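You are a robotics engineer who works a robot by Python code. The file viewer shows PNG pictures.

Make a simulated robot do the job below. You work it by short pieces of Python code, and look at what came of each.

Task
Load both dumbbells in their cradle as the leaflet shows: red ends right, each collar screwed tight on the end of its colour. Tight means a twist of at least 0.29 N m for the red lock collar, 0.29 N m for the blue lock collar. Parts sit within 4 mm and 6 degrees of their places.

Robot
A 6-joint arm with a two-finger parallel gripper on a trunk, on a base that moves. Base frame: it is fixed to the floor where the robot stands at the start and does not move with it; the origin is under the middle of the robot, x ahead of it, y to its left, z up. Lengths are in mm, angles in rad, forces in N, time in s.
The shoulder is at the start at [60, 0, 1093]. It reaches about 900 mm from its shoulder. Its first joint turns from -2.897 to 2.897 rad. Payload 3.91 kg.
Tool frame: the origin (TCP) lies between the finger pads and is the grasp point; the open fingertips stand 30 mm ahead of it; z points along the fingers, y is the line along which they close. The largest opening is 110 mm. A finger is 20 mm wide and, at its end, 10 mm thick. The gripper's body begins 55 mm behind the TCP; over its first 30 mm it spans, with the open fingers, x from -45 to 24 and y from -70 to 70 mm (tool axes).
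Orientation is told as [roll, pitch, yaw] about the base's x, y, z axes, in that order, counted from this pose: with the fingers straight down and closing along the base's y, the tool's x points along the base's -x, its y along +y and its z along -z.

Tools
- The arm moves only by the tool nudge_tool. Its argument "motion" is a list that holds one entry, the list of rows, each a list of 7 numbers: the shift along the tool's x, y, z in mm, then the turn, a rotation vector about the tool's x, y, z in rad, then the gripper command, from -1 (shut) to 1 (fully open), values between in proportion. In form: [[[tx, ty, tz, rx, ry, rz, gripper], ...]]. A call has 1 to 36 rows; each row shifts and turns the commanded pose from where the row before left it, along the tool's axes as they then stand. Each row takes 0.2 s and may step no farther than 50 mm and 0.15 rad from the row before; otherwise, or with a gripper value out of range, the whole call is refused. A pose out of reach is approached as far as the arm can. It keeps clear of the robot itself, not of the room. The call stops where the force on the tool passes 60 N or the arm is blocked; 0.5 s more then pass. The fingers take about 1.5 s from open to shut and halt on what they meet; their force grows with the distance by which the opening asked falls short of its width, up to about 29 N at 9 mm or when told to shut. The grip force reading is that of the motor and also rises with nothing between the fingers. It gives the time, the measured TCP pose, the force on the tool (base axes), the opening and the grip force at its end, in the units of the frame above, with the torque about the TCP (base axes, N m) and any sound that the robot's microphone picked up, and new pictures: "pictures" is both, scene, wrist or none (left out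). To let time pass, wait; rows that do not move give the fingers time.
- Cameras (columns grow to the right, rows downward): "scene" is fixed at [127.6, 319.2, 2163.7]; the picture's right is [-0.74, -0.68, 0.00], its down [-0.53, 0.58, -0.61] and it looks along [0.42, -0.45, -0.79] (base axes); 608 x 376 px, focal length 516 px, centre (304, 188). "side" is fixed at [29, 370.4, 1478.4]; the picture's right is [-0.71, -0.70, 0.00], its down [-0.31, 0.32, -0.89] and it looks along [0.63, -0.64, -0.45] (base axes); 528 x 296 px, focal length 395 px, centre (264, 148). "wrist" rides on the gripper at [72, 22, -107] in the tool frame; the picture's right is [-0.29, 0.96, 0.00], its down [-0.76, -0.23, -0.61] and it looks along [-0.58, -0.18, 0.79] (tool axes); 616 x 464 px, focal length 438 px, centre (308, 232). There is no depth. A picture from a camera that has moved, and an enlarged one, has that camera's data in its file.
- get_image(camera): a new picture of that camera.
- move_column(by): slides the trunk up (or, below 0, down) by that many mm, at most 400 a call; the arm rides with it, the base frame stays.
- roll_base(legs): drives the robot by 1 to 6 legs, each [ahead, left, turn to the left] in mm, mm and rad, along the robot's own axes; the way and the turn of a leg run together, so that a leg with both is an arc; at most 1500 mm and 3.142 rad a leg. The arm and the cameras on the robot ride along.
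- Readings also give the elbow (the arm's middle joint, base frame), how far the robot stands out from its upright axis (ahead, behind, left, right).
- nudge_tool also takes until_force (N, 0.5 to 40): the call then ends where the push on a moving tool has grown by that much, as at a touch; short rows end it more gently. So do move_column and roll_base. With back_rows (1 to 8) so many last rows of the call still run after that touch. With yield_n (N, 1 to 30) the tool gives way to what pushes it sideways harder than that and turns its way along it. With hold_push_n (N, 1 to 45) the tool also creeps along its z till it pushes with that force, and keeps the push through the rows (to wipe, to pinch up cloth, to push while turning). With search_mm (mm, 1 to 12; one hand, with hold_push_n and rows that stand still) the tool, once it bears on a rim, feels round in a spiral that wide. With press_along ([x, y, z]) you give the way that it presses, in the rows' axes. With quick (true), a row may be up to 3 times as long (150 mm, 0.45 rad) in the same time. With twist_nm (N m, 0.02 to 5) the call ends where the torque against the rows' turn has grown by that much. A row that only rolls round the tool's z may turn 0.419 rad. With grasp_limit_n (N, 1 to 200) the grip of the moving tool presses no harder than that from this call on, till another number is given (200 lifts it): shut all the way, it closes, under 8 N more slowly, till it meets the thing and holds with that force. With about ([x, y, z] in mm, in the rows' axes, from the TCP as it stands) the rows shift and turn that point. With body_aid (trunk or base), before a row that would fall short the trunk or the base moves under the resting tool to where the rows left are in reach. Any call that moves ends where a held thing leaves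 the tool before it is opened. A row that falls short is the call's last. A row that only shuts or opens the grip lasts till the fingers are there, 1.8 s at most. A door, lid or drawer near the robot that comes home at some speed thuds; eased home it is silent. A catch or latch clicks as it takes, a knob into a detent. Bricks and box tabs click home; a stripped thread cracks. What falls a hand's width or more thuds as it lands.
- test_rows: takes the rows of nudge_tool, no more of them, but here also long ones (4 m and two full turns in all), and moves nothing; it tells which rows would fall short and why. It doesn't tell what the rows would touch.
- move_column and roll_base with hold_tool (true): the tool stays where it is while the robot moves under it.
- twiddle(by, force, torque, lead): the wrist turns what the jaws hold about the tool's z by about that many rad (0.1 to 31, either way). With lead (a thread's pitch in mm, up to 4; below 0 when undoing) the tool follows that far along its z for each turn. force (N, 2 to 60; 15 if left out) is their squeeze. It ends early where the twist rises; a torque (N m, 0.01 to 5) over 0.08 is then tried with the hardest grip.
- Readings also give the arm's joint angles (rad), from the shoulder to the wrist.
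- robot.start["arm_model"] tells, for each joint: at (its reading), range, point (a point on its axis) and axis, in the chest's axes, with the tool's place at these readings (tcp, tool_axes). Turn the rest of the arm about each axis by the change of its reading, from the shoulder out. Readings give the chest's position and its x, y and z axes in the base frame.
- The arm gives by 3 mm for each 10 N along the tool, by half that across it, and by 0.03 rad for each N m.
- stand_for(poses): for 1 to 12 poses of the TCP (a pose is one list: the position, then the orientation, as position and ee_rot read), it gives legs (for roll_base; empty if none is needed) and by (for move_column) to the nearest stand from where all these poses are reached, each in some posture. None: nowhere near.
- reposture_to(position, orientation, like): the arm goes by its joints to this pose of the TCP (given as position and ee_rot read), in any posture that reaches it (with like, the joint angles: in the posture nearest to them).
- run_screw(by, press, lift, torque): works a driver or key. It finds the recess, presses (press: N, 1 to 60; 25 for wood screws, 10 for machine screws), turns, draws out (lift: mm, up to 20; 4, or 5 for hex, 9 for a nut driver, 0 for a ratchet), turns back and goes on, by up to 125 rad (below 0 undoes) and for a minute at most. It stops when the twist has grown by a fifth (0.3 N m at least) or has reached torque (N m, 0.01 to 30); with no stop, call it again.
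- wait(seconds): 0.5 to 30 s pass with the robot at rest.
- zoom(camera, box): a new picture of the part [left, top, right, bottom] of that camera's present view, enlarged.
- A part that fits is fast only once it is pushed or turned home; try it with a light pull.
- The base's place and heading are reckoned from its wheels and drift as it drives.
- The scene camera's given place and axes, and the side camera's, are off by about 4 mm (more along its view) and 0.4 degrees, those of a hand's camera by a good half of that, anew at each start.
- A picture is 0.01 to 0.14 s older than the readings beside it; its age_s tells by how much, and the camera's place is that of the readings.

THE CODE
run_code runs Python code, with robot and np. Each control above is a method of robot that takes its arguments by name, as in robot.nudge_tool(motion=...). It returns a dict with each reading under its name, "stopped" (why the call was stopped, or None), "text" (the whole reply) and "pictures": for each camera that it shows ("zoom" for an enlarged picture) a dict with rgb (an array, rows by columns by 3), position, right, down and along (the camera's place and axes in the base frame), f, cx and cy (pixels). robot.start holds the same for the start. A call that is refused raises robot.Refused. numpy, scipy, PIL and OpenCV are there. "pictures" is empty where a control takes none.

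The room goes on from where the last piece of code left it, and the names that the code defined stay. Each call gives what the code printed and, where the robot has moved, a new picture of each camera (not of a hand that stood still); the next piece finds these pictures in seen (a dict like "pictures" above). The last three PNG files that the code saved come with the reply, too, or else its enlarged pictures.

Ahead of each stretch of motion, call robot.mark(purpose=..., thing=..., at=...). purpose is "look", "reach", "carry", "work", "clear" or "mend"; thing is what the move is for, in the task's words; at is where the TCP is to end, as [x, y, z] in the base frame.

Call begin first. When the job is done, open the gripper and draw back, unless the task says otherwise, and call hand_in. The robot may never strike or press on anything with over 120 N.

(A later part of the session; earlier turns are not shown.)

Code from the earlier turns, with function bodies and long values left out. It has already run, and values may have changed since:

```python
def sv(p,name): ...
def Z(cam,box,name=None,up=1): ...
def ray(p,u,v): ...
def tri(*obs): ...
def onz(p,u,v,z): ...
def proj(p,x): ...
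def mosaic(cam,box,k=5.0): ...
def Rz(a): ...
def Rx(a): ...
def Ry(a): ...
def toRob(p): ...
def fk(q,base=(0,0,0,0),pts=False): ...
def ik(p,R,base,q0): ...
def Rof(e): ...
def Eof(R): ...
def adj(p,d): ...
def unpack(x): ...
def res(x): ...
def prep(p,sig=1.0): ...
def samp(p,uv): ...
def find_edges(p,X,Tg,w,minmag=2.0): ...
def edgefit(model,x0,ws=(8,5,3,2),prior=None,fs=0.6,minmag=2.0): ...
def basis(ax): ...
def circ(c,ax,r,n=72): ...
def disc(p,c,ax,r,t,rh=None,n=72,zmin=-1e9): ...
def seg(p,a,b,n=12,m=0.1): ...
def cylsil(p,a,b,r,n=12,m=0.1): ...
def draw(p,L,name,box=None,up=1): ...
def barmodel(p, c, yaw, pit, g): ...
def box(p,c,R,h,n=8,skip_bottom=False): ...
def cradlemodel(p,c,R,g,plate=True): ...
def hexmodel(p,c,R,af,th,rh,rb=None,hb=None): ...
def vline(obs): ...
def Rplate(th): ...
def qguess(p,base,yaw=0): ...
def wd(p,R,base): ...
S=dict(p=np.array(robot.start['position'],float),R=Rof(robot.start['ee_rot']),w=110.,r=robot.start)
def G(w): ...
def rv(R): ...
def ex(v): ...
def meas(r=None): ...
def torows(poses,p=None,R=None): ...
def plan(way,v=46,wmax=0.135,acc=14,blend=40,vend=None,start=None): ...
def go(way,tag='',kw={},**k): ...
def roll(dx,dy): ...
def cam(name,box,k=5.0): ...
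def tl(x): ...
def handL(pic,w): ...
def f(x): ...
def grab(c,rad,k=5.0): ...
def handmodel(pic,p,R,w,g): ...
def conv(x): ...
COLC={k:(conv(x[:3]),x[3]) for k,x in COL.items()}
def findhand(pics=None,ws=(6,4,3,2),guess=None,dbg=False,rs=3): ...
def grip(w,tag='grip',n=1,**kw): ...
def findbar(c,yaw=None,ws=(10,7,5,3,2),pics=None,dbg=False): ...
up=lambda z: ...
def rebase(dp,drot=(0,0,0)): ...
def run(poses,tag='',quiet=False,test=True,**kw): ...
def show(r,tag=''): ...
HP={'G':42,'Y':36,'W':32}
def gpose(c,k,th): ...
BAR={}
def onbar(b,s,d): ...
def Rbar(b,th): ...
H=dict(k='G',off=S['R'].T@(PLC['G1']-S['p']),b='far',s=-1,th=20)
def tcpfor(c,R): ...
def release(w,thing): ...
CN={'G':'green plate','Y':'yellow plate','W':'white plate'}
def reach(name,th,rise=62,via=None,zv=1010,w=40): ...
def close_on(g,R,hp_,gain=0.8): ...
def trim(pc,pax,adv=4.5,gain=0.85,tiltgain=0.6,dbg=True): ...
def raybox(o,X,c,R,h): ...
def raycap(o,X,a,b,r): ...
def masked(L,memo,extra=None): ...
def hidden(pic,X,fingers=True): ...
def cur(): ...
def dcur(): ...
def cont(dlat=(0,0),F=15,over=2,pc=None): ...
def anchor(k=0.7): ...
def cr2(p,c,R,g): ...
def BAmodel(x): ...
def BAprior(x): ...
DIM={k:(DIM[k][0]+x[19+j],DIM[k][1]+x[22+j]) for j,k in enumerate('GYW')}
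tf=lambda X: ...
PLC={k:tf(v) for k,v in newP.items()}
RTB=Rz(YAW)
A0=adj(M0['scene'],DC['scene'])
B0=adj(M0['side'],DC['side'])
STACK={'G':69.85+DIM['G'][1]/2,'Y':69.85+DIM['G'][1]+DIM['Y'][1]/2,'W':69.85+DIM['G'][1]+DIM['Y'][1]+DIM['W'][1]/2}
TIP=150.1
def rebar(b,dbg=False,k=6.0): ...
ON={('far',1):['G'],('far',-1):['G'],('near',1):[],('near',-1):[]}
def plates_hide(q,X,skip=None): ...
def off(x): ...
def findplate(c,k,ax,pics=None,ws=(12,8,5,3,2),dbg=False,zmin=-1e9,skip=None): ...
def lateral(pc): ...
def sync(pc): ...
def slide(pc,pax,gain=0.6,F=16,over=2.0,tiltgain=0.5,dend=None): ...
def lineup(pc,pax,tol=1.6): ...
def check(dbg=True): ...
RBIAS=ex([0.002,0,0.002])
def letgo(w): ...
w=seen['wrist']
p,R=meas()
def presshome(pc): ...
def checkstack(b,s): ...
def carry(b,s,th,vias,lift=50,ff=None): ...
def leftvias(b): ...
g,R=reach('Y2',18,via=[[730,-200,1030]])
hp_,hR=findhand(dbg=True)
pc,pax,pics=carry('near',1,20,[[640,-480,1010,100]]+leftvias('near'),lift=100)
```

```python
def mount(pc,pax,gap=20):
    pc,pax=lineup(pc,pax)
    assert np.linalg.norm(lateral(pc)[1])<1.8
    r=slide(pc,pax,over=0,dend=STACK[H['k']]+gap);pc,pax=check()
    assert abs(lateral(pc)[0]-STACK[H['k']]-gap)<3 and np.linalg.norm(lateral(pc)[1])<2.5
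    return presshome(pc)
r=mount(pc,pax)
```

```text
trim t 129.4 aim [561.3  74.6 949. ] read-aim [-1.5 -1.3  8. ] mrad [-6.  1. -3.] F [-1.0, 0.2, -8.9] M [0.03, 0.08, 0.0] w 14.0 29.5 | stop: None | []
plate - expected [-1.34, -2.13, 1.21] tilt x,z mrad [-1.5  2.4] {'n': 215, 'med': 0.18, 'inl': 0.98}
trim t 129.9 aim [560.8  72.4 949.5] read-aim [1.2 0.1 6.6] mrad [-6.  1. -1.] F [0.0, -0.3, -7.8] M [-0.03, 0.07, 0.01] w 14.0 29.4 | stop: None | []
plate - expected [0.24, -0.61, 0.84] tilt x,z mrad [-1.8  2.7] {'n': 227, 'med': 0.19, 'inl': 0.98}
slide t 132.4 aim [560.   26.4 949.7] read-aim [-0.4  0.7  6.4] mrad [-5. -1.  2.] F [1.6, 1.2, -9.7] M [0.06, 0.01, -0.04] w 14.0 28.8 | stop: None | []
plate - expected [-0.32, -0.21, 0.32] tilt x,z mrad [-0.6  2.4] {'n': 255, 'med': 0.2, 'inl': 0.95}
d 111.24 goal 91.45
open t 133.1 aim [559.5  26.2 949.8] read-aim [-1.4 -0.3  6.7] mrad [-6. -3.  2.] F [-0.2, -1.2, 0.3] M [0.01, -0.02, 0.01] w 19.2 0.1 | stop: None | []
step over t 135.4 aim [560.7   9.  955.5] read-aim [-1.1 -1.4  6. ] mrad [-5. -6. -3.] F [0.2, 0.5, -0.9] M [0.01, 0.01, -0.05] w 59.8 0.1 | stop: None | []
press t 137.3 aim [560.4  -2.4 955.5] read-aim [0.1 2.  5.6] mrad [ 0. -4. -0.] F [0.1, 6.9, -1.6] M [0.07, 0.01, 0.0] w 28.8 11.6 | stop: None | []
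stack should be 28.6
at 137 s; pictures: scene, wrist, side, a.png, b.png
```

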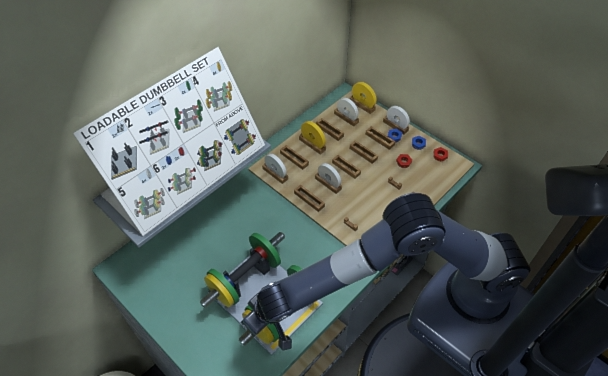

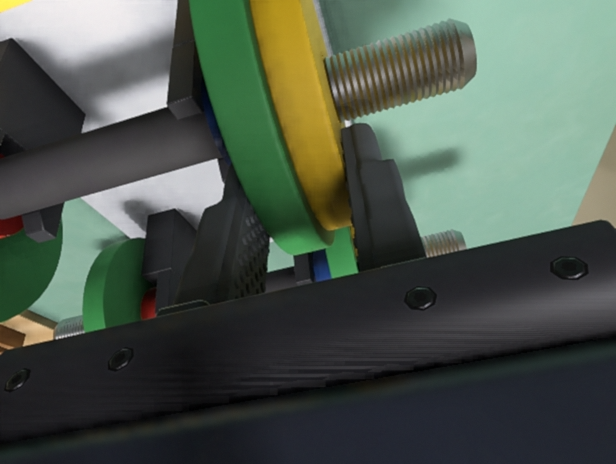

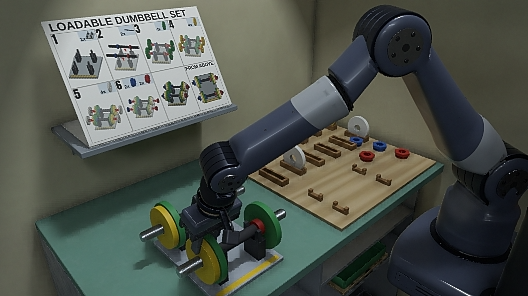

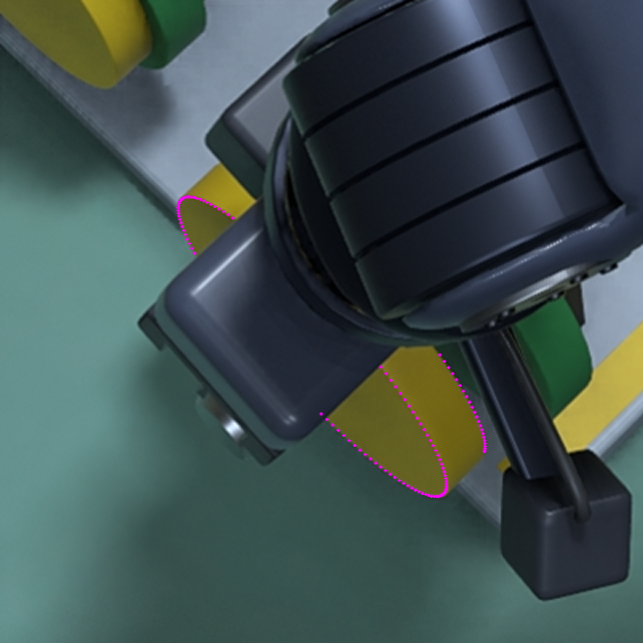

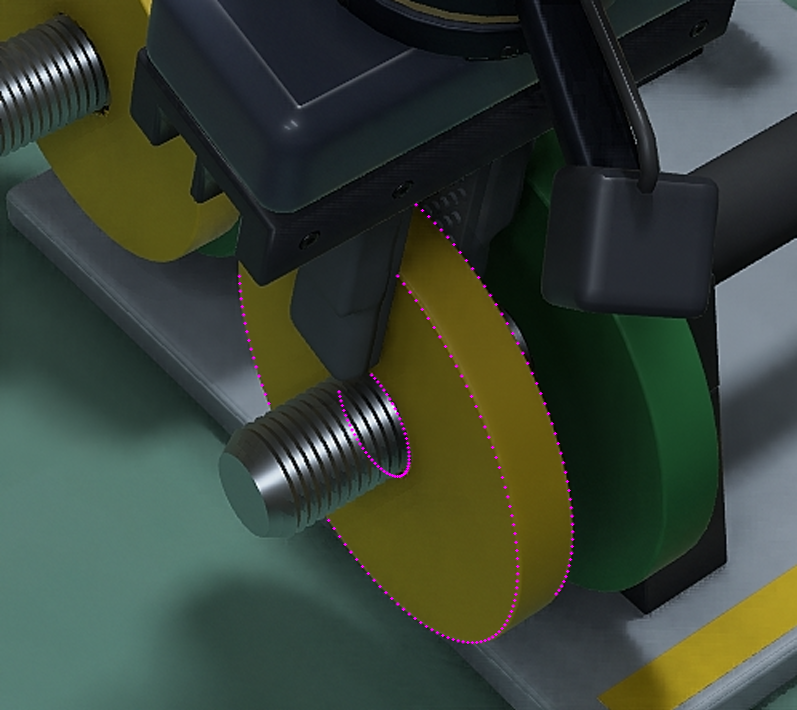

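```python
def letgo(w):
    robot.mark(purpose='clear',thing=CN[H['k']],at=(S['p']+up(50)).tolist())
    run([(S['p'],S['R'],w)],'open',test=False);print('anchor',anchor(0.4));ON[(H['b'],H['s'])].append(H['k'])
def lineup(pc,pax,tol=1.9):
    for i in range(2):
        d,lat=lateral(pc)
        if np.linalg.norm(lat)<tol: break
        gap=d-DIM[H['k']][1]/2-TIP;sync(pc)
        pc,pax,pics=trim(pc,pax,max(0,gap-3),gain=0.7)
    return pc,pax
def mount(pc,pax,gap=20):
    pc,pax=lineup(pc,pax)
    assert np.linalg.norm(lateral(pc)[1])<2
    r=slide(pc,pax,over=0,dend=STACK[H['k']]+gap);pc,pax=check()
    assert abs(lateral(pc)[0]-STACK[H['k']]-gap)<3 and np.linalg.norm(lateral(pc)[1])<2.5
    return presshome(pc)
letgo(41)
g,R=reach('Y3',25,via=[[640,-220,1030]])
hp_,hR=findhand(dbg=True)
rebar('near');checkstack('near',1)
assert np.linalg.norm(hp_-g)<6
close_on(g,R,hp_)
pc,pax,pics=carry('far',-1,22,[[790,-450,985,70],[*(onbar('far',-1,240)+[8,0,30]),40],[*onbar('far',-1,192),18]],lift=105)
```

```text
open t 138.3 aim [560.4  -2.4 955.5] read-aim [-0.3  0.7  6.1] mrad [-1. -7. -2.] F [0.6, -0.5, -0.2] M [0.01, -0.02, 0.0] w 41.3 0.1 | stop: None | []
anchor [0.3 2.  2.4]
to Y3 t 143.9 aim [ 912.  -602.6  928.3] read-aim [-3.9 -3.3  5.7] mrad [-1. -5. -3.] F [0.3, 0.4, -0.4] M [0.04, -0.04, -0.01] w 41.3 0.2 | stop: None | []
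hand - aim [-0.31, -0.54, 0.59] mrad [-4.  -0.9  1.9] {'n': 156, 'med': 0.33, 'inl': 0.81}
bar near [-0.6, -1.04, 0.04] {'n': 213, 'med': 0.14, 'inl': 0.98}
plate - expected [0.24, 0.34, -0.19] tilt x,z mrad [-1.1  0.2] {'n': 261, 'med': 0.15, 'inl': 0.99}
   near 1 G d 0.34
plate - expected [0.24, 0.45, -0.37] tilt x,z mrad [0.7 1.7] {'n': 328, 'med': 0.16, 'inl': 0.92}
   near 1 Y d 0.45
close t 144.9 aim [ 912.  -602.6  928.3] read-aim [-4.6 -2.5  5.1] mrad [-7. -7. -7.] F [0.5, -1.6, 0.7] M [-0.07, -0.01, -0.01] w 14.0 29.3 | stop: None | []
carry t 149.0 aim [ 706.6 -251.3  950.1] read-aim [-4.1 -2.9  4.6] mrad [-0. -2. -7.] F [0.2, -0.3, -7.1] M [-0.05, 0.02, -0.03] w 14.0 29.1 | stop: None | []
plate - expected [-3.42, -1.54, 0.98] tilt x,z mrad [-1.  -3.6] {'n': 300, 'med': 0.13, 'inl': 0.98}
at 149 s; pictures: scene, wrist, side, a.png, b.png
```

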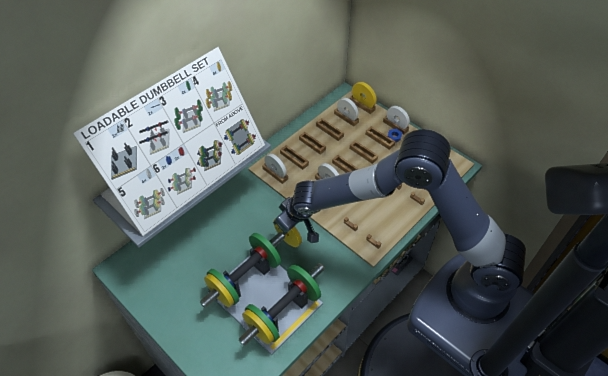

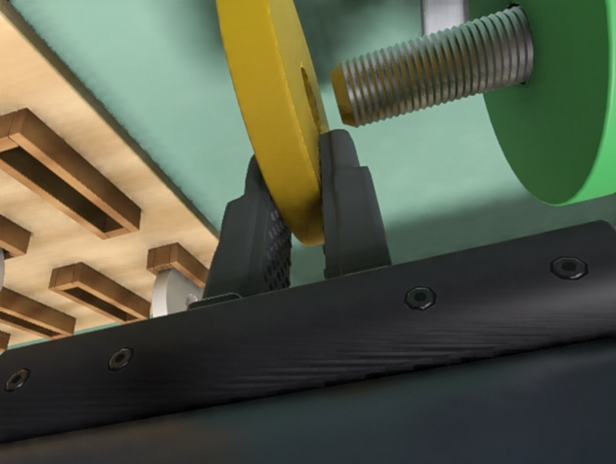

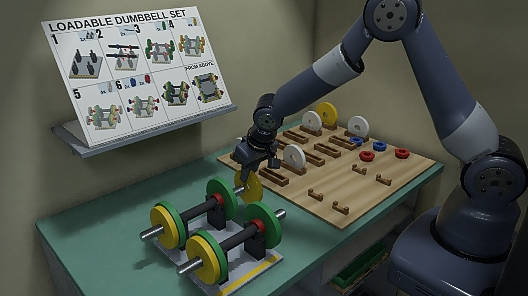

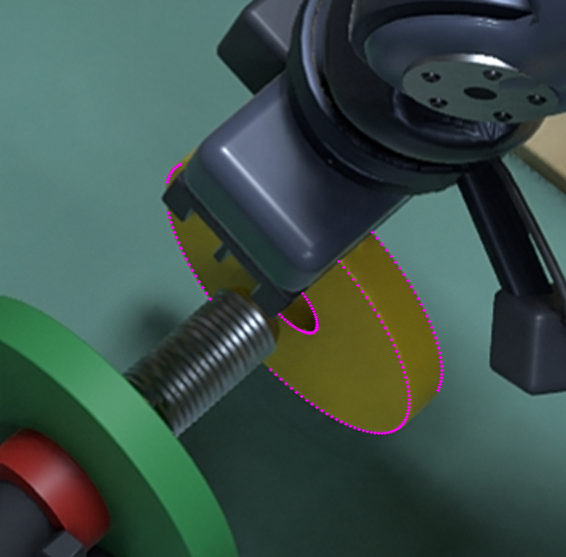

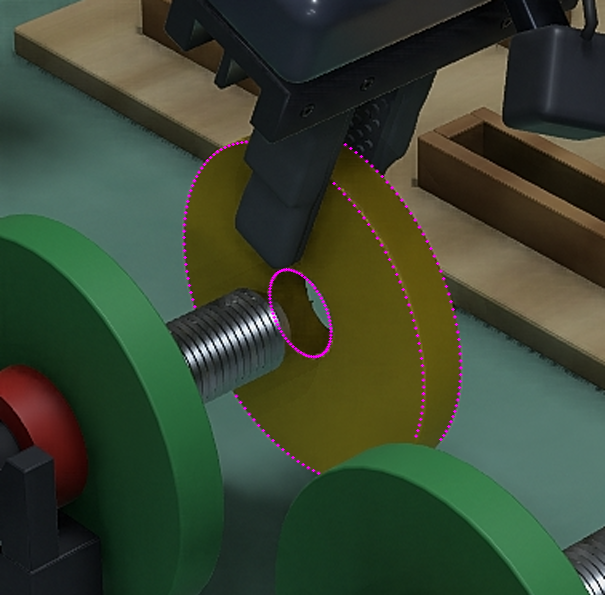

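```python
r=mount(pc,pax)
Aw=cam('scene',[335,60,490,185],6.0);Bw=cam('side',[300,70,450,185],6.0);sv(Aw,'a.png');sv(Bw,'b.png')
```

```text
trim t 149.9 aim [ 705.6 -247.3  949.5] read-aim [-0.6 -1.6  5.6] mrad [-1. -2. -9.] F [0.5, 0.4, -6.6] M [0.01, 0.01, -0.01] w 14.0 29.1 | stop: None | []
plate - expected [0.19, -0.87, 0.63] tilt x,z mrad [-1.3 -3.2] {'n': 293, 'med': 0.13, 'inl': 0.95}
slide t 152.5 aim [ 707.7 -198.7  949.4] read-aim [-0.2  0.8  4.9] mrad [-2. -2.  0.] F [0.2, 0.0, -7.8] M [0.02, 0.06, -0.03] w 14.0 29.3 | stop: None | []
plate - expected [0.94, 2.58, -0.12] tilt x,z mrad [-0.4 16.2] {'n': 158, 'med': 0.17, 'inl': 0.99}
d 108.87 goal 91.45
open t 153.0 aim [ 708.6 -196.2  949.2] read-aim [-0.7 -1.4  6.7] mrad [ 0. -5. -2.] F [-0.8, -1.9, 0.4] M [0.03, -0.03, 0.01] w 18.7 0.0 | stop: None | []
step over t 155.4 aim [ 706.1 -180.1  955.3] read-aim [ 0.9 -1.5  4.5] mrad [-2. -7. -0.] F [-0.1, 0.0, -0.4] M [0.0, 0.0, -0.01] w 58.2 0.0 | stop: None | []
press t 157.2 aim [ 706.4 -169.9  955.3] read-aim [-1.1 -4.   4.5] mrad [-8. -4. -7.] F [0.6, -4.5, -1.6] M [-0.01, -0.05, -0.07] w 28.9 11.6 | stop: None | []
stack should be 28.6
at 157 s; pictures: scene, wrist, side, a.png, b.png
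```

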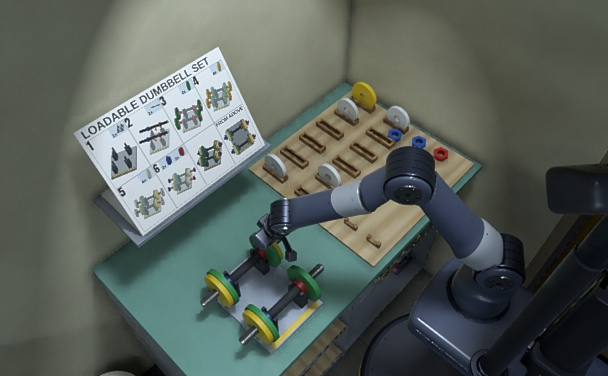

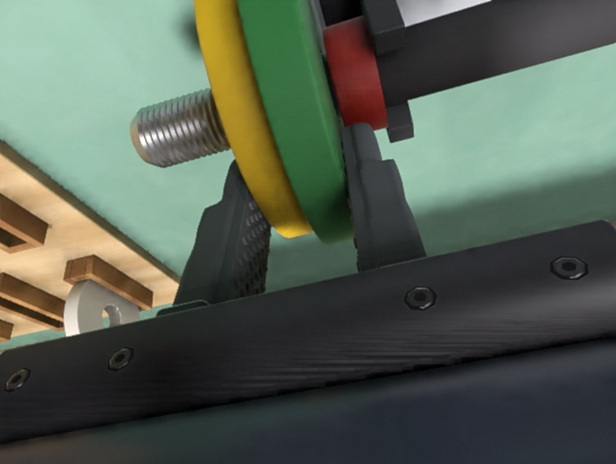

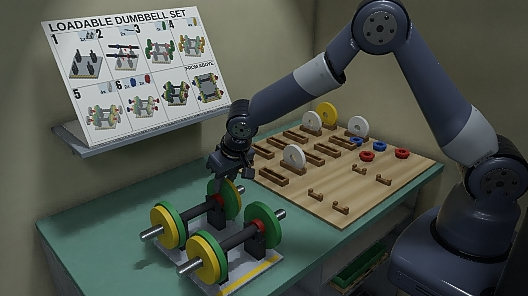

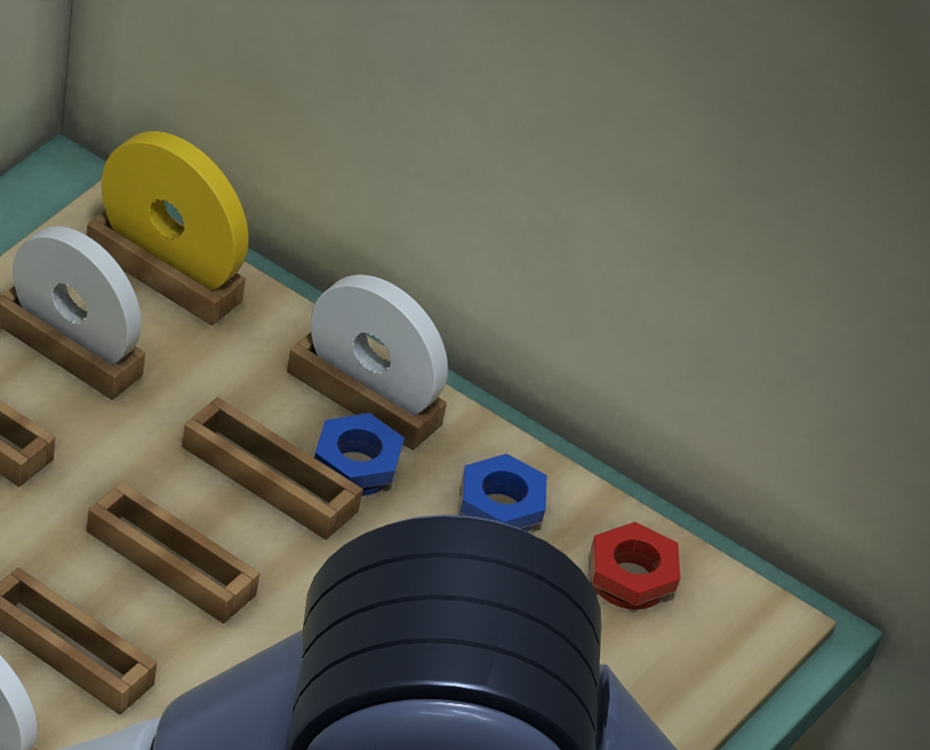

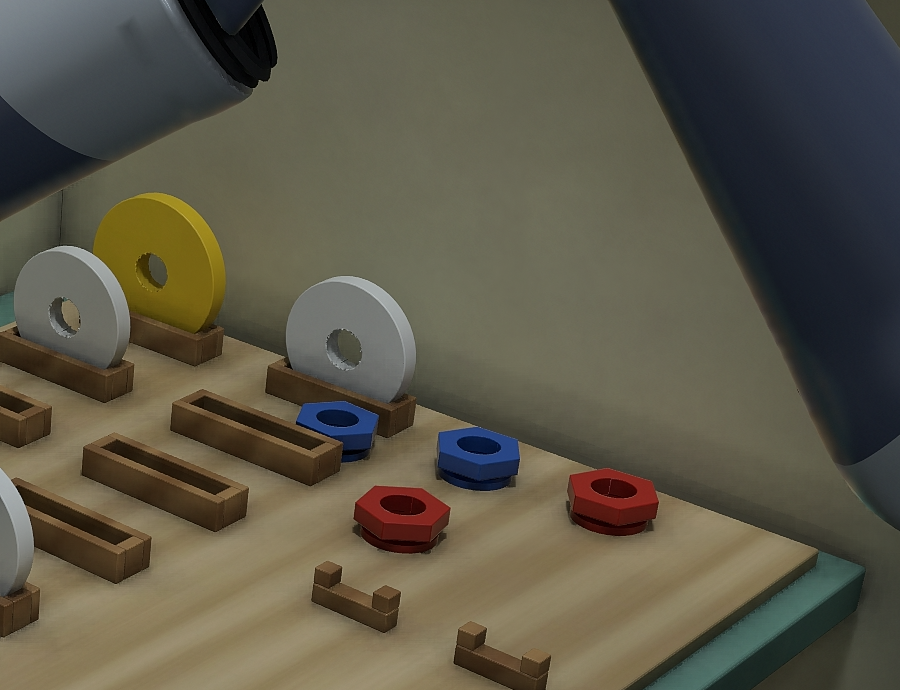

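```python
print(tri((Aw,882,632),(Bw,864,567)),tri((Aw,836,622),(Bw,818,549)))
T=lambda X:RTB.T@(X-PLC['Y4'])
zt=tri((Aw,882,632),(Bw,864,567))[0][2]
for uv in[(882,632),(600,463),(270,260),(62,134)]: print(onz(Aw,*uv,zt),T(onz(Aw,*uv,zt)))
for uv in [(1172,997),(1499,1240)]: print(T(onz(A0,*uv,0)))
print('corner',T(np.r_[vline([(A0,780,20),(B0,853,60)]),900]),T(np.r_[vline([(Aw,66,70),(Bw,62,215)]),900]))
for k in COLC: print(k,T(COLC[k][0]))
for ys in(-520,-540,-560):
  for th in(30,35,40):
    g,R=gpose(PLC['Y4'],'Y',th);print(ys,th,int(wd(g,R,(150,ys,0,0))),int(wd(g+up(70),R,(150,ys,0,0))))
```

```text
(array([ 440. , -927.8,  814.1]), [0.2, 0.2]) (array([ 459.8, -905.4,  826.7]), [0.0, 0.0])
[ 439.8 -927.9  814.1] [-470.4  -66.9  -64.6]
[ 630.8 -931.1  814.1] [-279.4  -65.4  -64.6]
[ 880.6 -939.   814.1] [-29.5 -67.2 -64.6]
[1052.3 -943.1  814.1] [142.2 -67.  -64.6]
[-409.   -71.6 -878.7]
[-759.7  -72.3 -878.7]
corner [151.4 -78.9  21.3] [163.3 -93.1  21.3]
r1 [-349.2   10.1  -32. ]
r2 [-277.4  119.   -32. ]
b1 [-264.    17.8  -31.9]
b2 [-183.    48.4  -31.9]
-520 30 686 690
-520 35 671 675
-520 40 658 661
-540 30 676 680
-540 35 661 665
-540 40 648 651
-560 30 666 671
-560 35 652 655
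-560 40 638 641
at 157 s; pictures: none, as the robot has not moved
```

```python
letgo(41)
go([dict(p=S['p']+up(66),v=30)],'rise')
g,R=gpose(PLC['Y4'],'Y',35)
robot.mark(purpose='reach',thing='yellow plate',at=g.tolist())
m0=meas();S0=(S['p'].copy(),S['R'].copy())
r=roll(-3,-105)
hp_,hR=findhand(ws=(10,7,4,3,2),dbg=True);print('hand - reading',hp_-meas()[0],off(hp_),r['chest axes'])
rebar('far');checkstack('far',-1)
```

```text
open t 158.7 aim [ 706.4 -169.9  955.3] read-aim [-1.  -4.6  3.8] mrad [-6. -9. -5.] F [0.0, -0.2, -0.3] M [0.02, -0.01, 0.0] w 40.8 0.2 | stop: None | []
anchor [ 0.3 -3.3  0.1]
rise t 159.8 aim [ 706.5 -171.2 1021.4] read-aim [-1.4  0.2  5.2] mrad [-6. -7. -5.] F [0.4, -0.2, 0.4] M [-0.02, -0.01, 0.03] w 40.8 0.0 | stop: None | []
roll t 161.2 aim [ 704.9 -283.8 1021.4] read-aim [-3.1  6.9  3.3] mrad [-2. -0.  4.] F [-0.3, -0.9, 0.1] M [0.02, 0.01, 0.02] w 40.8 0.1 | stop: None | []
[147.1, -544.5, -0.011] [577.0, 300.0, 328.0, 296.0]
hand - aim [-1.38, 8.5, -0.24] mrad [-2.6 -3.7  8.5] {'n': 169, 'med': 0.32, 'inl': 0.91}
hand - reading [ 1.7  1.6 -3.6] [ 1.7  1.3 -3.7] [[0.9999, -0.0062, 0.0151], [0.0062, 1.0, -0.001], [-0.0151, 0.0011, 0.9999]]
bar far [-0.37, 0.54, 4.89] {'n': 204, 'med': 0.13, 'inl': 0.96}
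plate - expected [0.35, -2.34, -0.16] tilt x,z mrad [-2.8  7.3] {'n': 392, 'med': 0.15, 'inl': 0.95}
   far -1 G d 2.34
plate - expected [0.05, -2.3, -0.03] tilt x,z mrad [-1.2  7. ] {'n': 126, 'med': 0.14, 'inl': 0.98}
   far -1 Y d 2.3
at 161 s; pictures: scene, wrist, side, a.png, b.png
```

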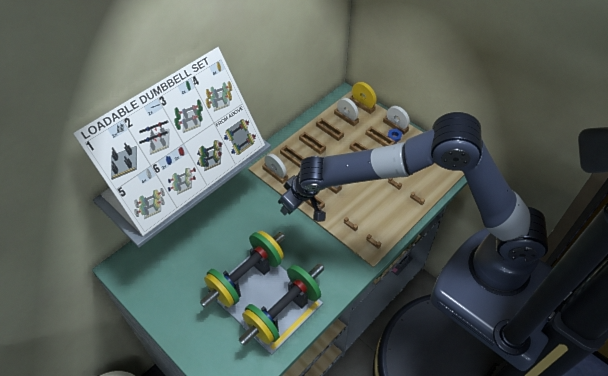

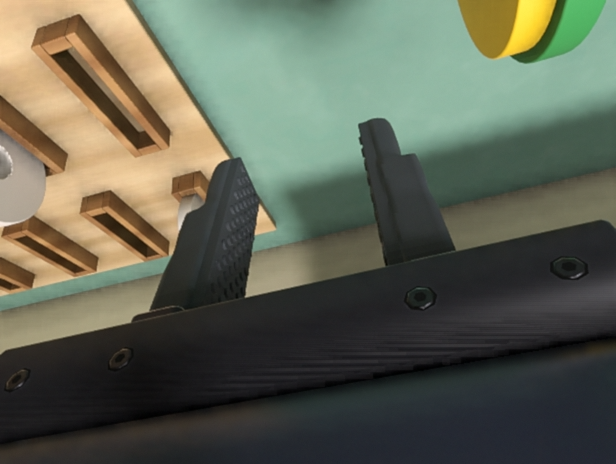

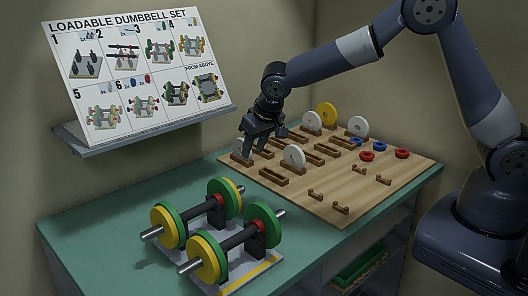

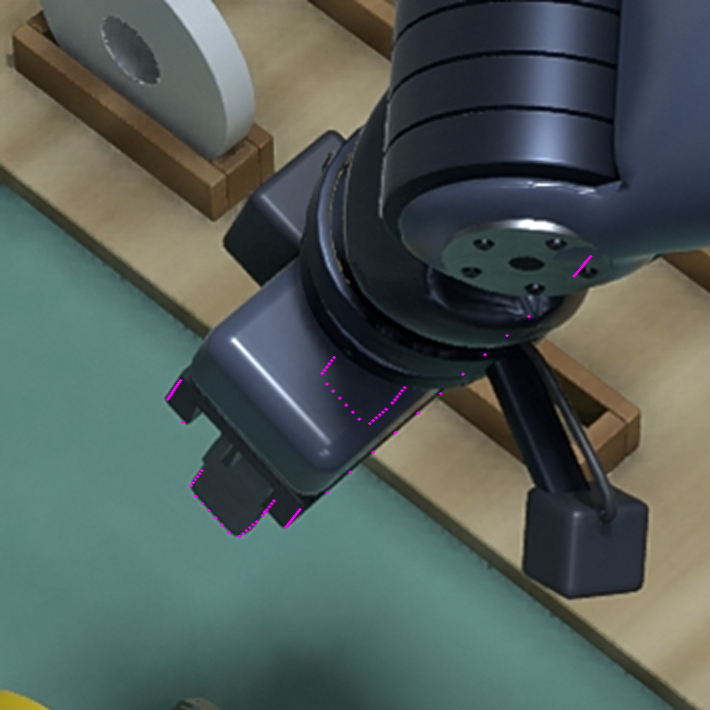

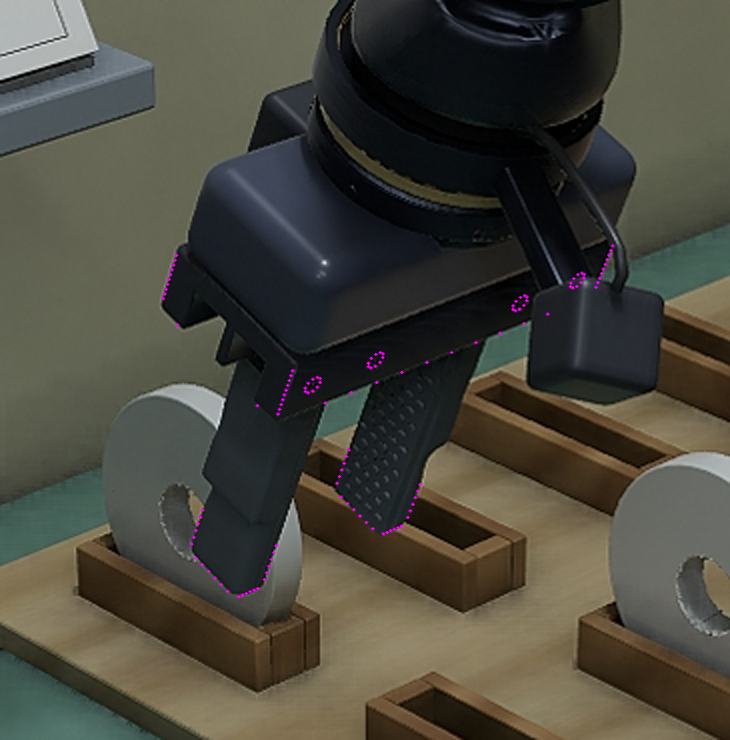

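```python
rebase(hp_-S['p'],(0,0,0.005))
def reach2(name,th,via=(),zv=1005,w=38):
    k=name[0];g,R=gpose(PLC[name],k,th)
    robot.mark(purpose='reach',thing=CN[k],at=g.tolist())
    way=[dict(p=v,b=70,w=w) for v in via]+[dict(p=[g[0],g[1],max(zv,g[2]+62)],R=R,w=w,b=28),dict(p=g,v=20)]
    go(way,'to '+name);H.clear();H.update(k=k,name=name,th=th)
    return g,R
g,R=reach2('Y4',35,zv=995)
hp_,hR=findhand(dbg=True)
```

```text
to Y4 t 166.1 aim [ 903.1 -872.3  927. ] read-aim [-0.2 -2.7  3.1] mrad [-0. -2.  1.] F [-0.1, 0.3, -1.0] M [-0.03, -0.03, -0.03] w 37.8 0.1 | stop: None | []
hand - aim [4.9, -1.75, -2.45] mrad [0.2 0.1 0.4] {'n': 119, 'med': 0.3, 'inl': 0.82}
at 166 s; pictures: scene, wrist, side, a.png, b.png
```

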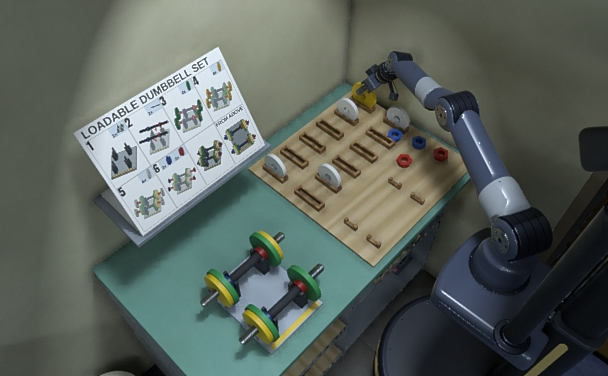

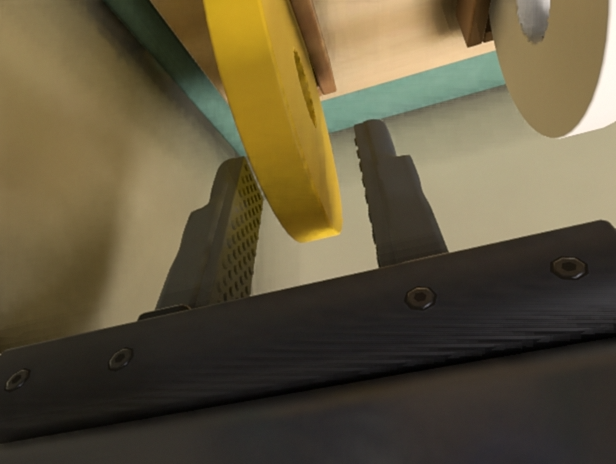

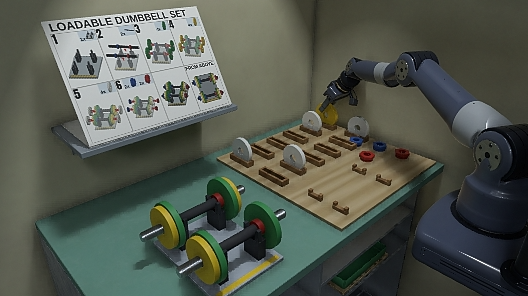

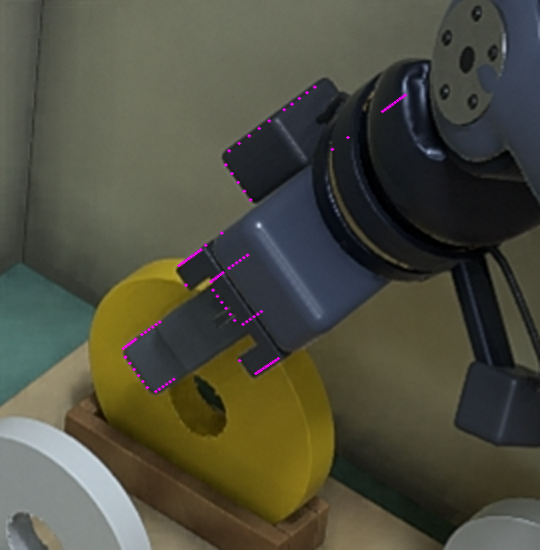

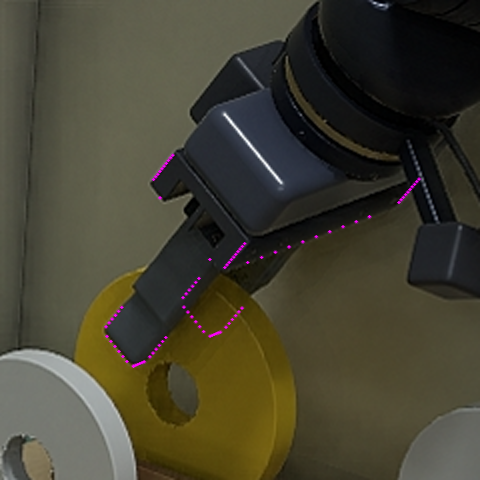

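```python
rebase([0,0,0],(0,0,0.005))
close_on(g,R,S['p']+[4.3,-1.5,-1.5])
pc,pax,pics=carry('near',-1,24,[[790,-700,990,90],[680,-480,985,80],[*(onbar('near',-1,250)+[15,0,35]),50],[*onbar('near',-1,195),20]],lift=108)
```

```text
close t 167.3 aim [ 903.1 -872.3  927. ] read-aim [-7.4 -2.4  5.8] mrad [-6. -6. -7.] F [-1.2, -1.3, 0.2] M [-0.11, 0.04, -0.03] w 13.8 28.7 | stop: None | []
carry t 172.7 aim [ 560.2 -249.2  949.3] read-aim [-2.9  0.6  7.5] mrad [-1. -5. -5.] F [0.0, 0.7, -7.6] M [-0.01, 0.01, -0.01] w 13.8 29.2 | stop: None | []
plate - expected [0.47, 1.88, 1.84] tilt x,z mrad [-2.9 -1. ] {'n': 294, 'med': 0.16, 'inl': 0.91}
at 173 s; pictures: scene, wrist, side, a.png, b.png
```

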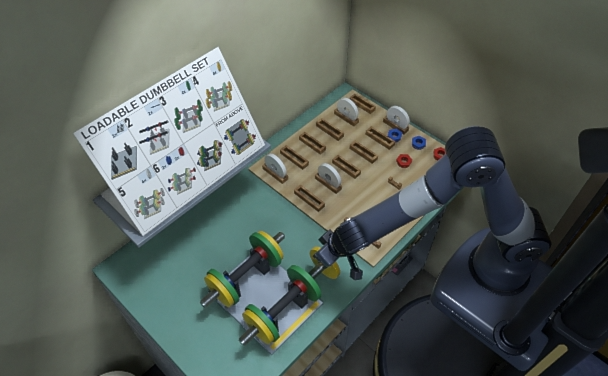

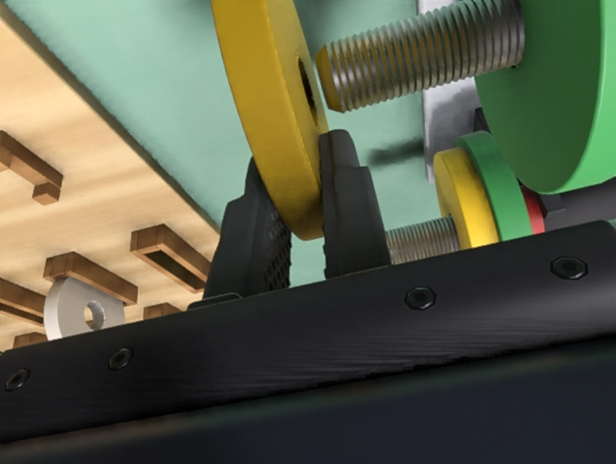

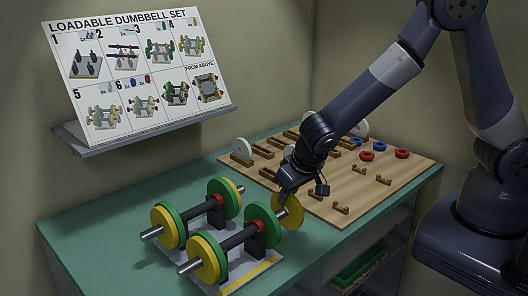

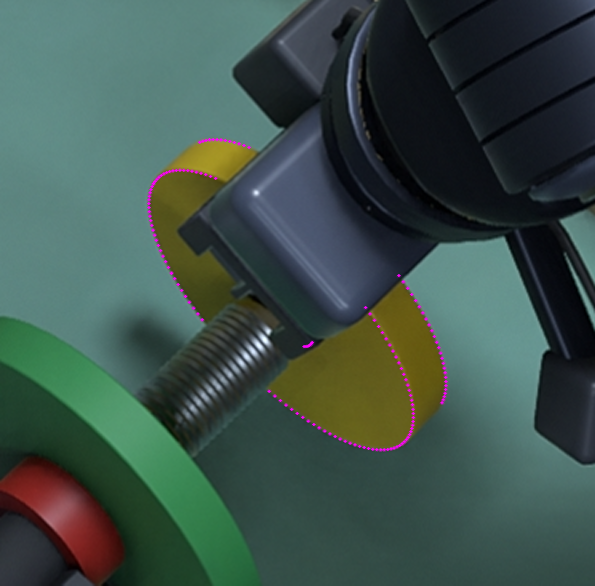

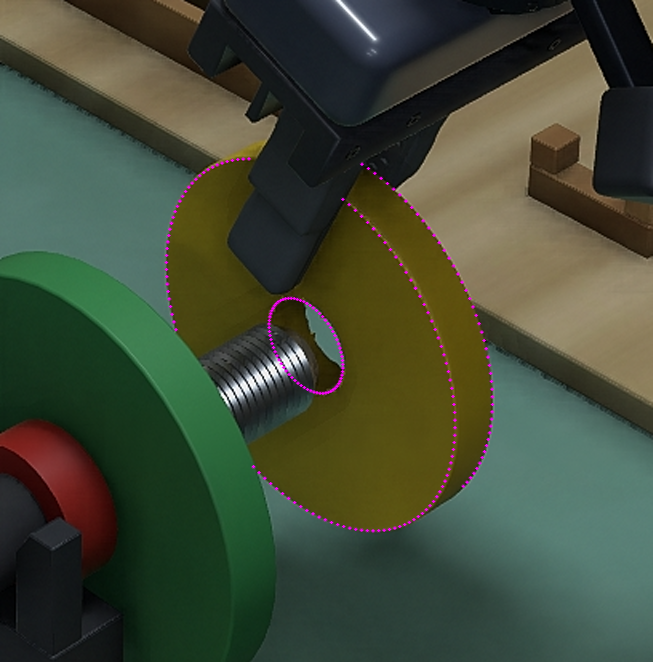

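```python
def presshome(pc,bias=3.0,gout=0):
    b,s,k=H['b'],H['s'],H['k'];ax=BAR[b][1];R=S['R'];t_=DIM[k][1]
    e=pc-cur();e=np.clip(e,-0.8,0.8);rebase(e);d=dcur()
    Pp=lambda dd,hp: onbar(b,s,dd)+up(hp)-15*R[:,2]
    inner=69.85;outer=STACK[k]+t_/2;wo=(d+t_/2+6)-(inner-6);dc=((d+t_/2+6)+(inner-6))/2;w1=t_+5
    robot.mark(purpose='work',thing=CN[k],at=Pp((inner+outer)/2,42).tolist())
    run([(S['p'],R,w1)],'open',test=False)
    top=82
    ps=plan([dict(p=Pp(d,top),b=4,v=22),dict(p=Pp(dc,top),b=3,v=5)],vend=5)
    n0=next(i for i,q in enumerate(ps) if q[0][2]>Pp(d,top-3)[2])
    ps=[(q[0],q[1],w1 if i<=n0 else min(wo,w1+(i-n0)*22)) for i,q in enumerate(ps)]
    while ps[-2][2]<wo: ps.append((ps[-1][0],R,min(wo,ps[-1][2]+22)))
    ps+=plan([dict(p=Pp(dc,42),v=18)],start=ps[-1])
    r=run(ps,'step over')
    assert not r['stopped'] and abs(r['force'][2])<6
    fin=(inner+outer)/2-bias;wf=outer-inner-4
    N=6;ps=[(Pp(dc+(fin-dc)*(i/N),42),R,wo+(wf-wo)*(i/N)) for i in range(1,N+1)];ps+=[ps[-1]]
    r=run(ps,'press');print('stack should be',round(outer-inner,1))
    return r
def mount(pc,pax,gap=20):
    pc,pax=lineup(pc,pax,2.2)
    assert np.linalg.norm(lateral(pc)[1])<2.3
    r=slide(pc,pax,over=0,dend=STACK[H['k']]+gap,gain=0.7)
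    assert not r['stopped']
    pc=cur()
    if H['s']>0:
        pc,pax=check();assert abs(lateral(pc)[0]-STACK[H['k']]-gap)<3 and np.linalg.norm(lateral(pc)[1])<2.5
    return presshome(pc)
r=mount(pc,pax)
```

```text
slide t 175.3 aim [ 561.7 -196.7  948.9] read-aim [-2.6 -2.4  4.3] mrad [-5. -3. -6.] F [-2.2, -0.6, -5.4] M [0.01, 0.12, 0.04] w 13.8 29.1 | stop: None | []
open t 176.0 aim [ 561.7 -196.7  948.9] read-aim [-1.  -0.3  4.5] mrad [-4. -4. -5.] F [-0.2, 1.0, 0.1] M [0.01, 0.04, -0.02] w 19.3 0.1 | stop: None | []
step over t 178.2 aim [ 555.1 -179.2  955.1] read-aim [-3.2 -2.3  5.5] mrad [ 1. -3. -2.] F [0.0, -0.2, 0.5] M [-0.01, 0.0, -0.01] w 61.0 0.0 | stop: None | []
press t 180.1 aim [ 555.4 -166.2  955.1] read-aim [-1.3 -3.6  6.7] mrad [-5. -0. -9.] F [-1.0, -6.4, -0.1] M [-0.1, 0.02, -0.01] w 29.0 11.9 | stop: None | []
stack should be 28.6
at 180 s; pictures: scene, wrist, side
```

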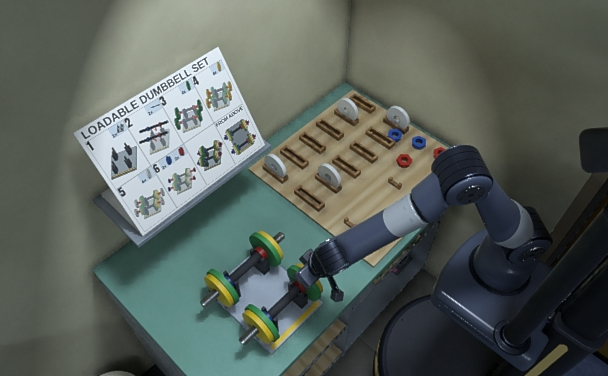

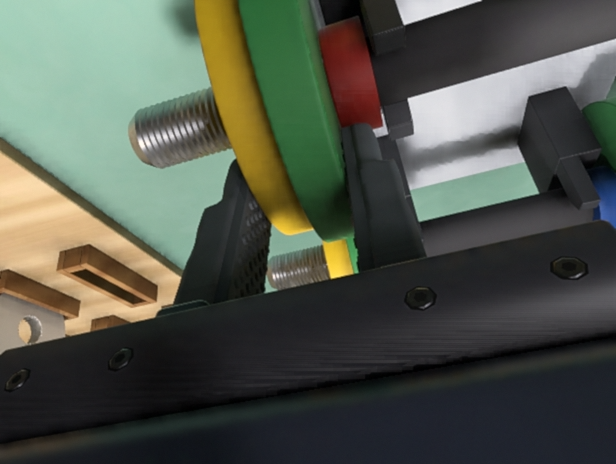

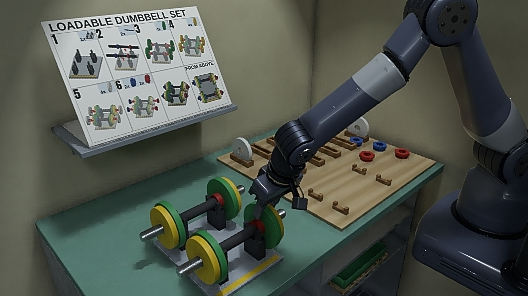

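```python
HP['W']=35
letgo(41)
g,R=reach('W3',27,via=[[660,-380,1020]],zv=992,w=38)
hp_,hR=findhand(dbg=True);print('by reading',meas()[0]+off(g)-g)
rebar('near');checkstack('near',-1)
hp_=0.6*hp_+0.4*(meas()[0]+off(g))
assert np.linalg.norm(hp_-g)<6
close_on(g,R,hp_)
pc,pax,pics=carry('far',-1,22,[[800,-560,975,90],[745,-420,965,50],[*(onbar('far',-1,235)+[5,0,25]),35],[*onbar('far',-1,192),18]],lift=100,ff=[1,0,0])
```

```text
open t 182.1 aim [ 555.4 -166.2  955.1] read-aim [-2.7 -5.6  6. ] mrad [-5.  3. -8.] F [-0.5, 0.1, 0.3] M [-0.02, 0.0, -0.01] w 40.9 0.1 | stop: None | []
anchor [-1.4 -4.3  2.3]
to W3 t 187.4 aim [ 906.8 -782.3  920.2] read-aim [-9.1 -1.   4.1] mrad [ 2. -2.  1.] F [0.3, 0.7, -0.7] M [-0.02, -0.03, 0.02] w 38.0 0.1 | stop: None | []
hand - aim [-4.2, 2.16, -0.26] mrad [0.2 5.8 9.4] {'n': 151, 'med': 0.32, 'inl': 0.83}
by reading [-5.4  0.3  0.4]
bar near [-0.4, -1.02, 3.27] {'n': 207, 'med': 0.14, 'inl': 0.95}
plate - expected [0.03, -0.84, -0.01] tilt x,z mrad [-2.2 -2.3] {'n': 375, 'med': 0.13, 'inl': 0.94}
   near -1 G d 0.84
plate - expected [-0.52, -0.66, -0.15] tilt x,z mrad [ 4.6 -5.4] {'n': 113, 'med': 0.13, 'inl': 1.0}
   near -1 Y d 0.66
close t 188.6 aim [ 906.8 -782.3  920.2] read-aim [-2.9 -4.2  2.9] mrad [-4. -6. -6.] F [0.2, -1.1, -0.4] M [-0.05, 0.0, -0.06] w 13.1 28.9 | stop: None | []
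carry t 193.1 aim [ 708.9 -250.7  948.2] read-aim [1.5 2.9 3.8] mrad [-3. -9. -7.] F [0.5, -0.7, -5.5] M [0.02, -0.02, 0.02] w 13.1 29.1 | stop: None | []
plate - expected [2.28, 3.43, 0.18] tilt x,z mrad [-2.5 -4.3] {'n': 312, 'med': 0.2, 'inl': 0.95}
at 193 s; pictures: scene, wrist, side, a.png, b.png
```

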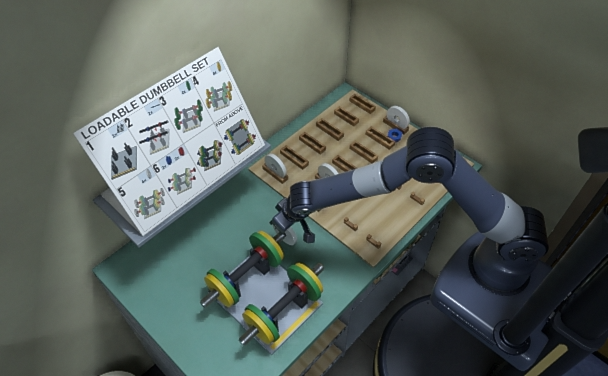

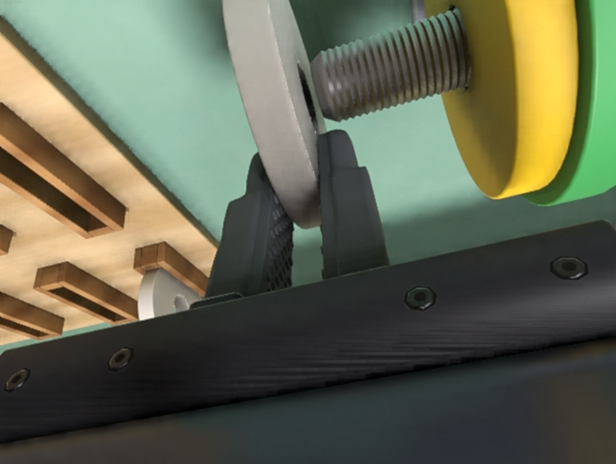

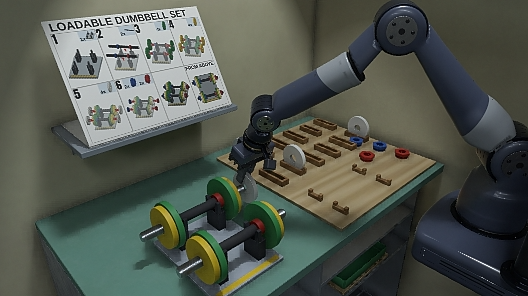

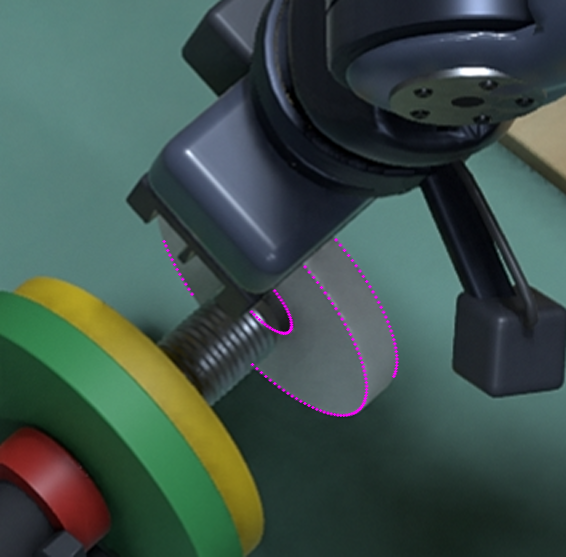

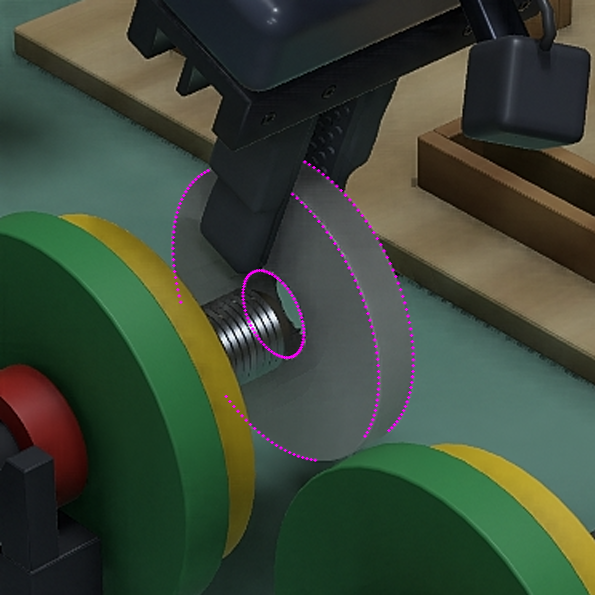

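```python
def mount(pc,pax,gap=20,bias=3.0):
    pc,pax=lineup(pc,pax,2.4)
    assert np.linalg.norm(lateral(pc)[1])<2.5
    r=slide(pc,pax,over=0,dend=STACK[H['k']]+gap,gain=0.7)
    assert not r['stopped']
    pc=cur()
    if H['s']>0:
        pc,pax=check();assert abs(lateral(pc)[0]-STACK[H['k']]-gap)<3 and np.linalg.norm(lateral(pc)[1])<2.5
    return presshome(pc,bias)
r=mount(pc,pax,gap=22.5,bias=4.2)
```

```text
slide t 195.1 aim [ 709.3 -214.7  948.1] read-aim [-0.2 -2.7  1.7] mrad [ 2. -1. -5.] F [0.5, 0.7, -5.6] M [-0.02, -0.02, -0.01] w 13.1 28.9 | stop: None | []
open t 195.9 aim [ 709.3 -214.7  948.1] read-aim [-1.8 -3.1  3.5] mrad [ 2. -3. -5.] F [-0.1, -0.1, 1.4] M [0.02, 0.01, -0.03] w 18.0 0.0 | stop: None | []
step over t 198.6 aim [ 706.1 -189.1  955.3] read-aim [-0.1 -4.4  2.9] mrad [-6.  0. -7.] F [0.1, 0.7, 0.2] M [0.0, 0.02, -0.02] w 76.4 0.1 | stop: None | []
press t 200.5 aim [ 706.4 -173.6  955.3] read-aim [-0.7 -7.6  4.6] mrad [ -6.   2. -10.] F [-3.9, -8.5, 3.7] M [-0.07, 0.13, 0.0] w 41.9 11.1 | stop: None | []
stack should be 41.5
at 201 s; pictures: scene, wrist, side
```

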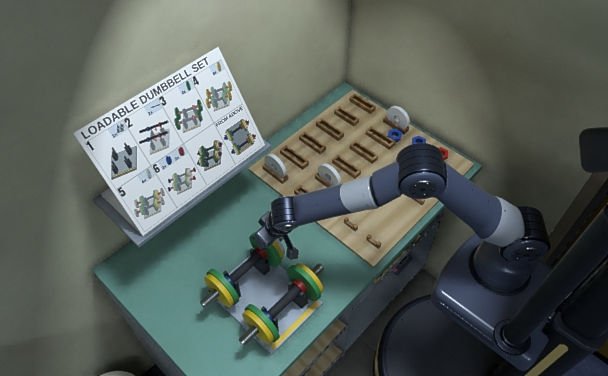

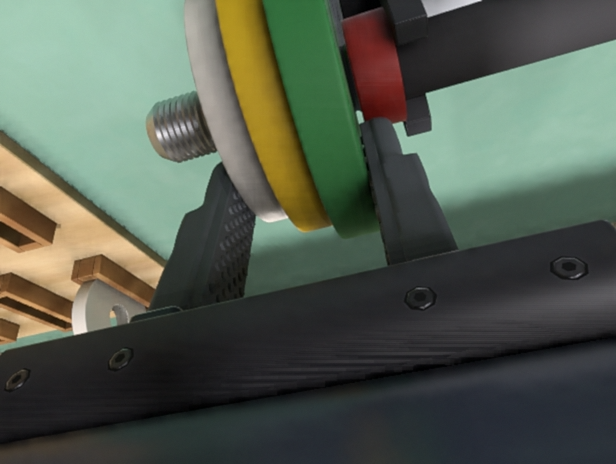

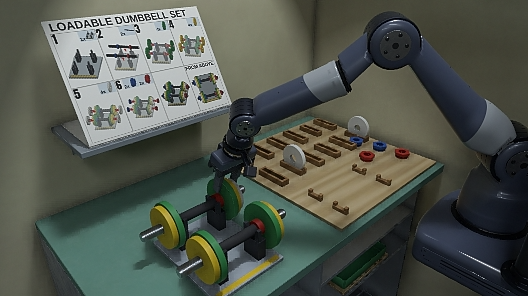

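```python
def gapG(b,s,dbg=False):
    pc,pax,_=findplate(onbar(b,s,STACK['G']+1)-up(0.7),'G',BAR[b][1],ws=(7,5,3,2),skip=(b,s,'G'),dbg=dbg);return s*(pc-BAR[b][0])@BAR[b][1]-STACK['G']
gp=gapG('far',-1);print(gp)
if gp>0.8:
    ax=BAR['far'][1]
    run([(S['p']+ax*(gp+1.0)*i/2,S['R'],S['w']) for i in(1,2)],'push')
    print(gapG('far',-1))
Z('wrist',[280,0,460,135],'c.png',1)
```

```text
plate - expected [0.39, -1.68, -0.08] tilt x,z mrad [-4.9  0.5] {'n': 284, 'med': 0.2, 'inl': 0.96}
2.6850903934501815
push t 201.1 aim [ 706.5 -169.9  955.3] read-aim [-1.7 -9.8  6.1] mrad [ -6.   2. -10.] F [-3.4, -10.4, 3.6] M [-0.17, 0.11, -0.04] w 42.1 11.6 | stop: None | []
plate - expected [0.37, 0.78, -0.0] tilt x,z mrad [-4.4 -1.7] {'n': 271, 'med': 0.25, 'inl': 0.92}
0.21838386188122172
at 201 s; pictures: scene, wrist, side, c.png
```

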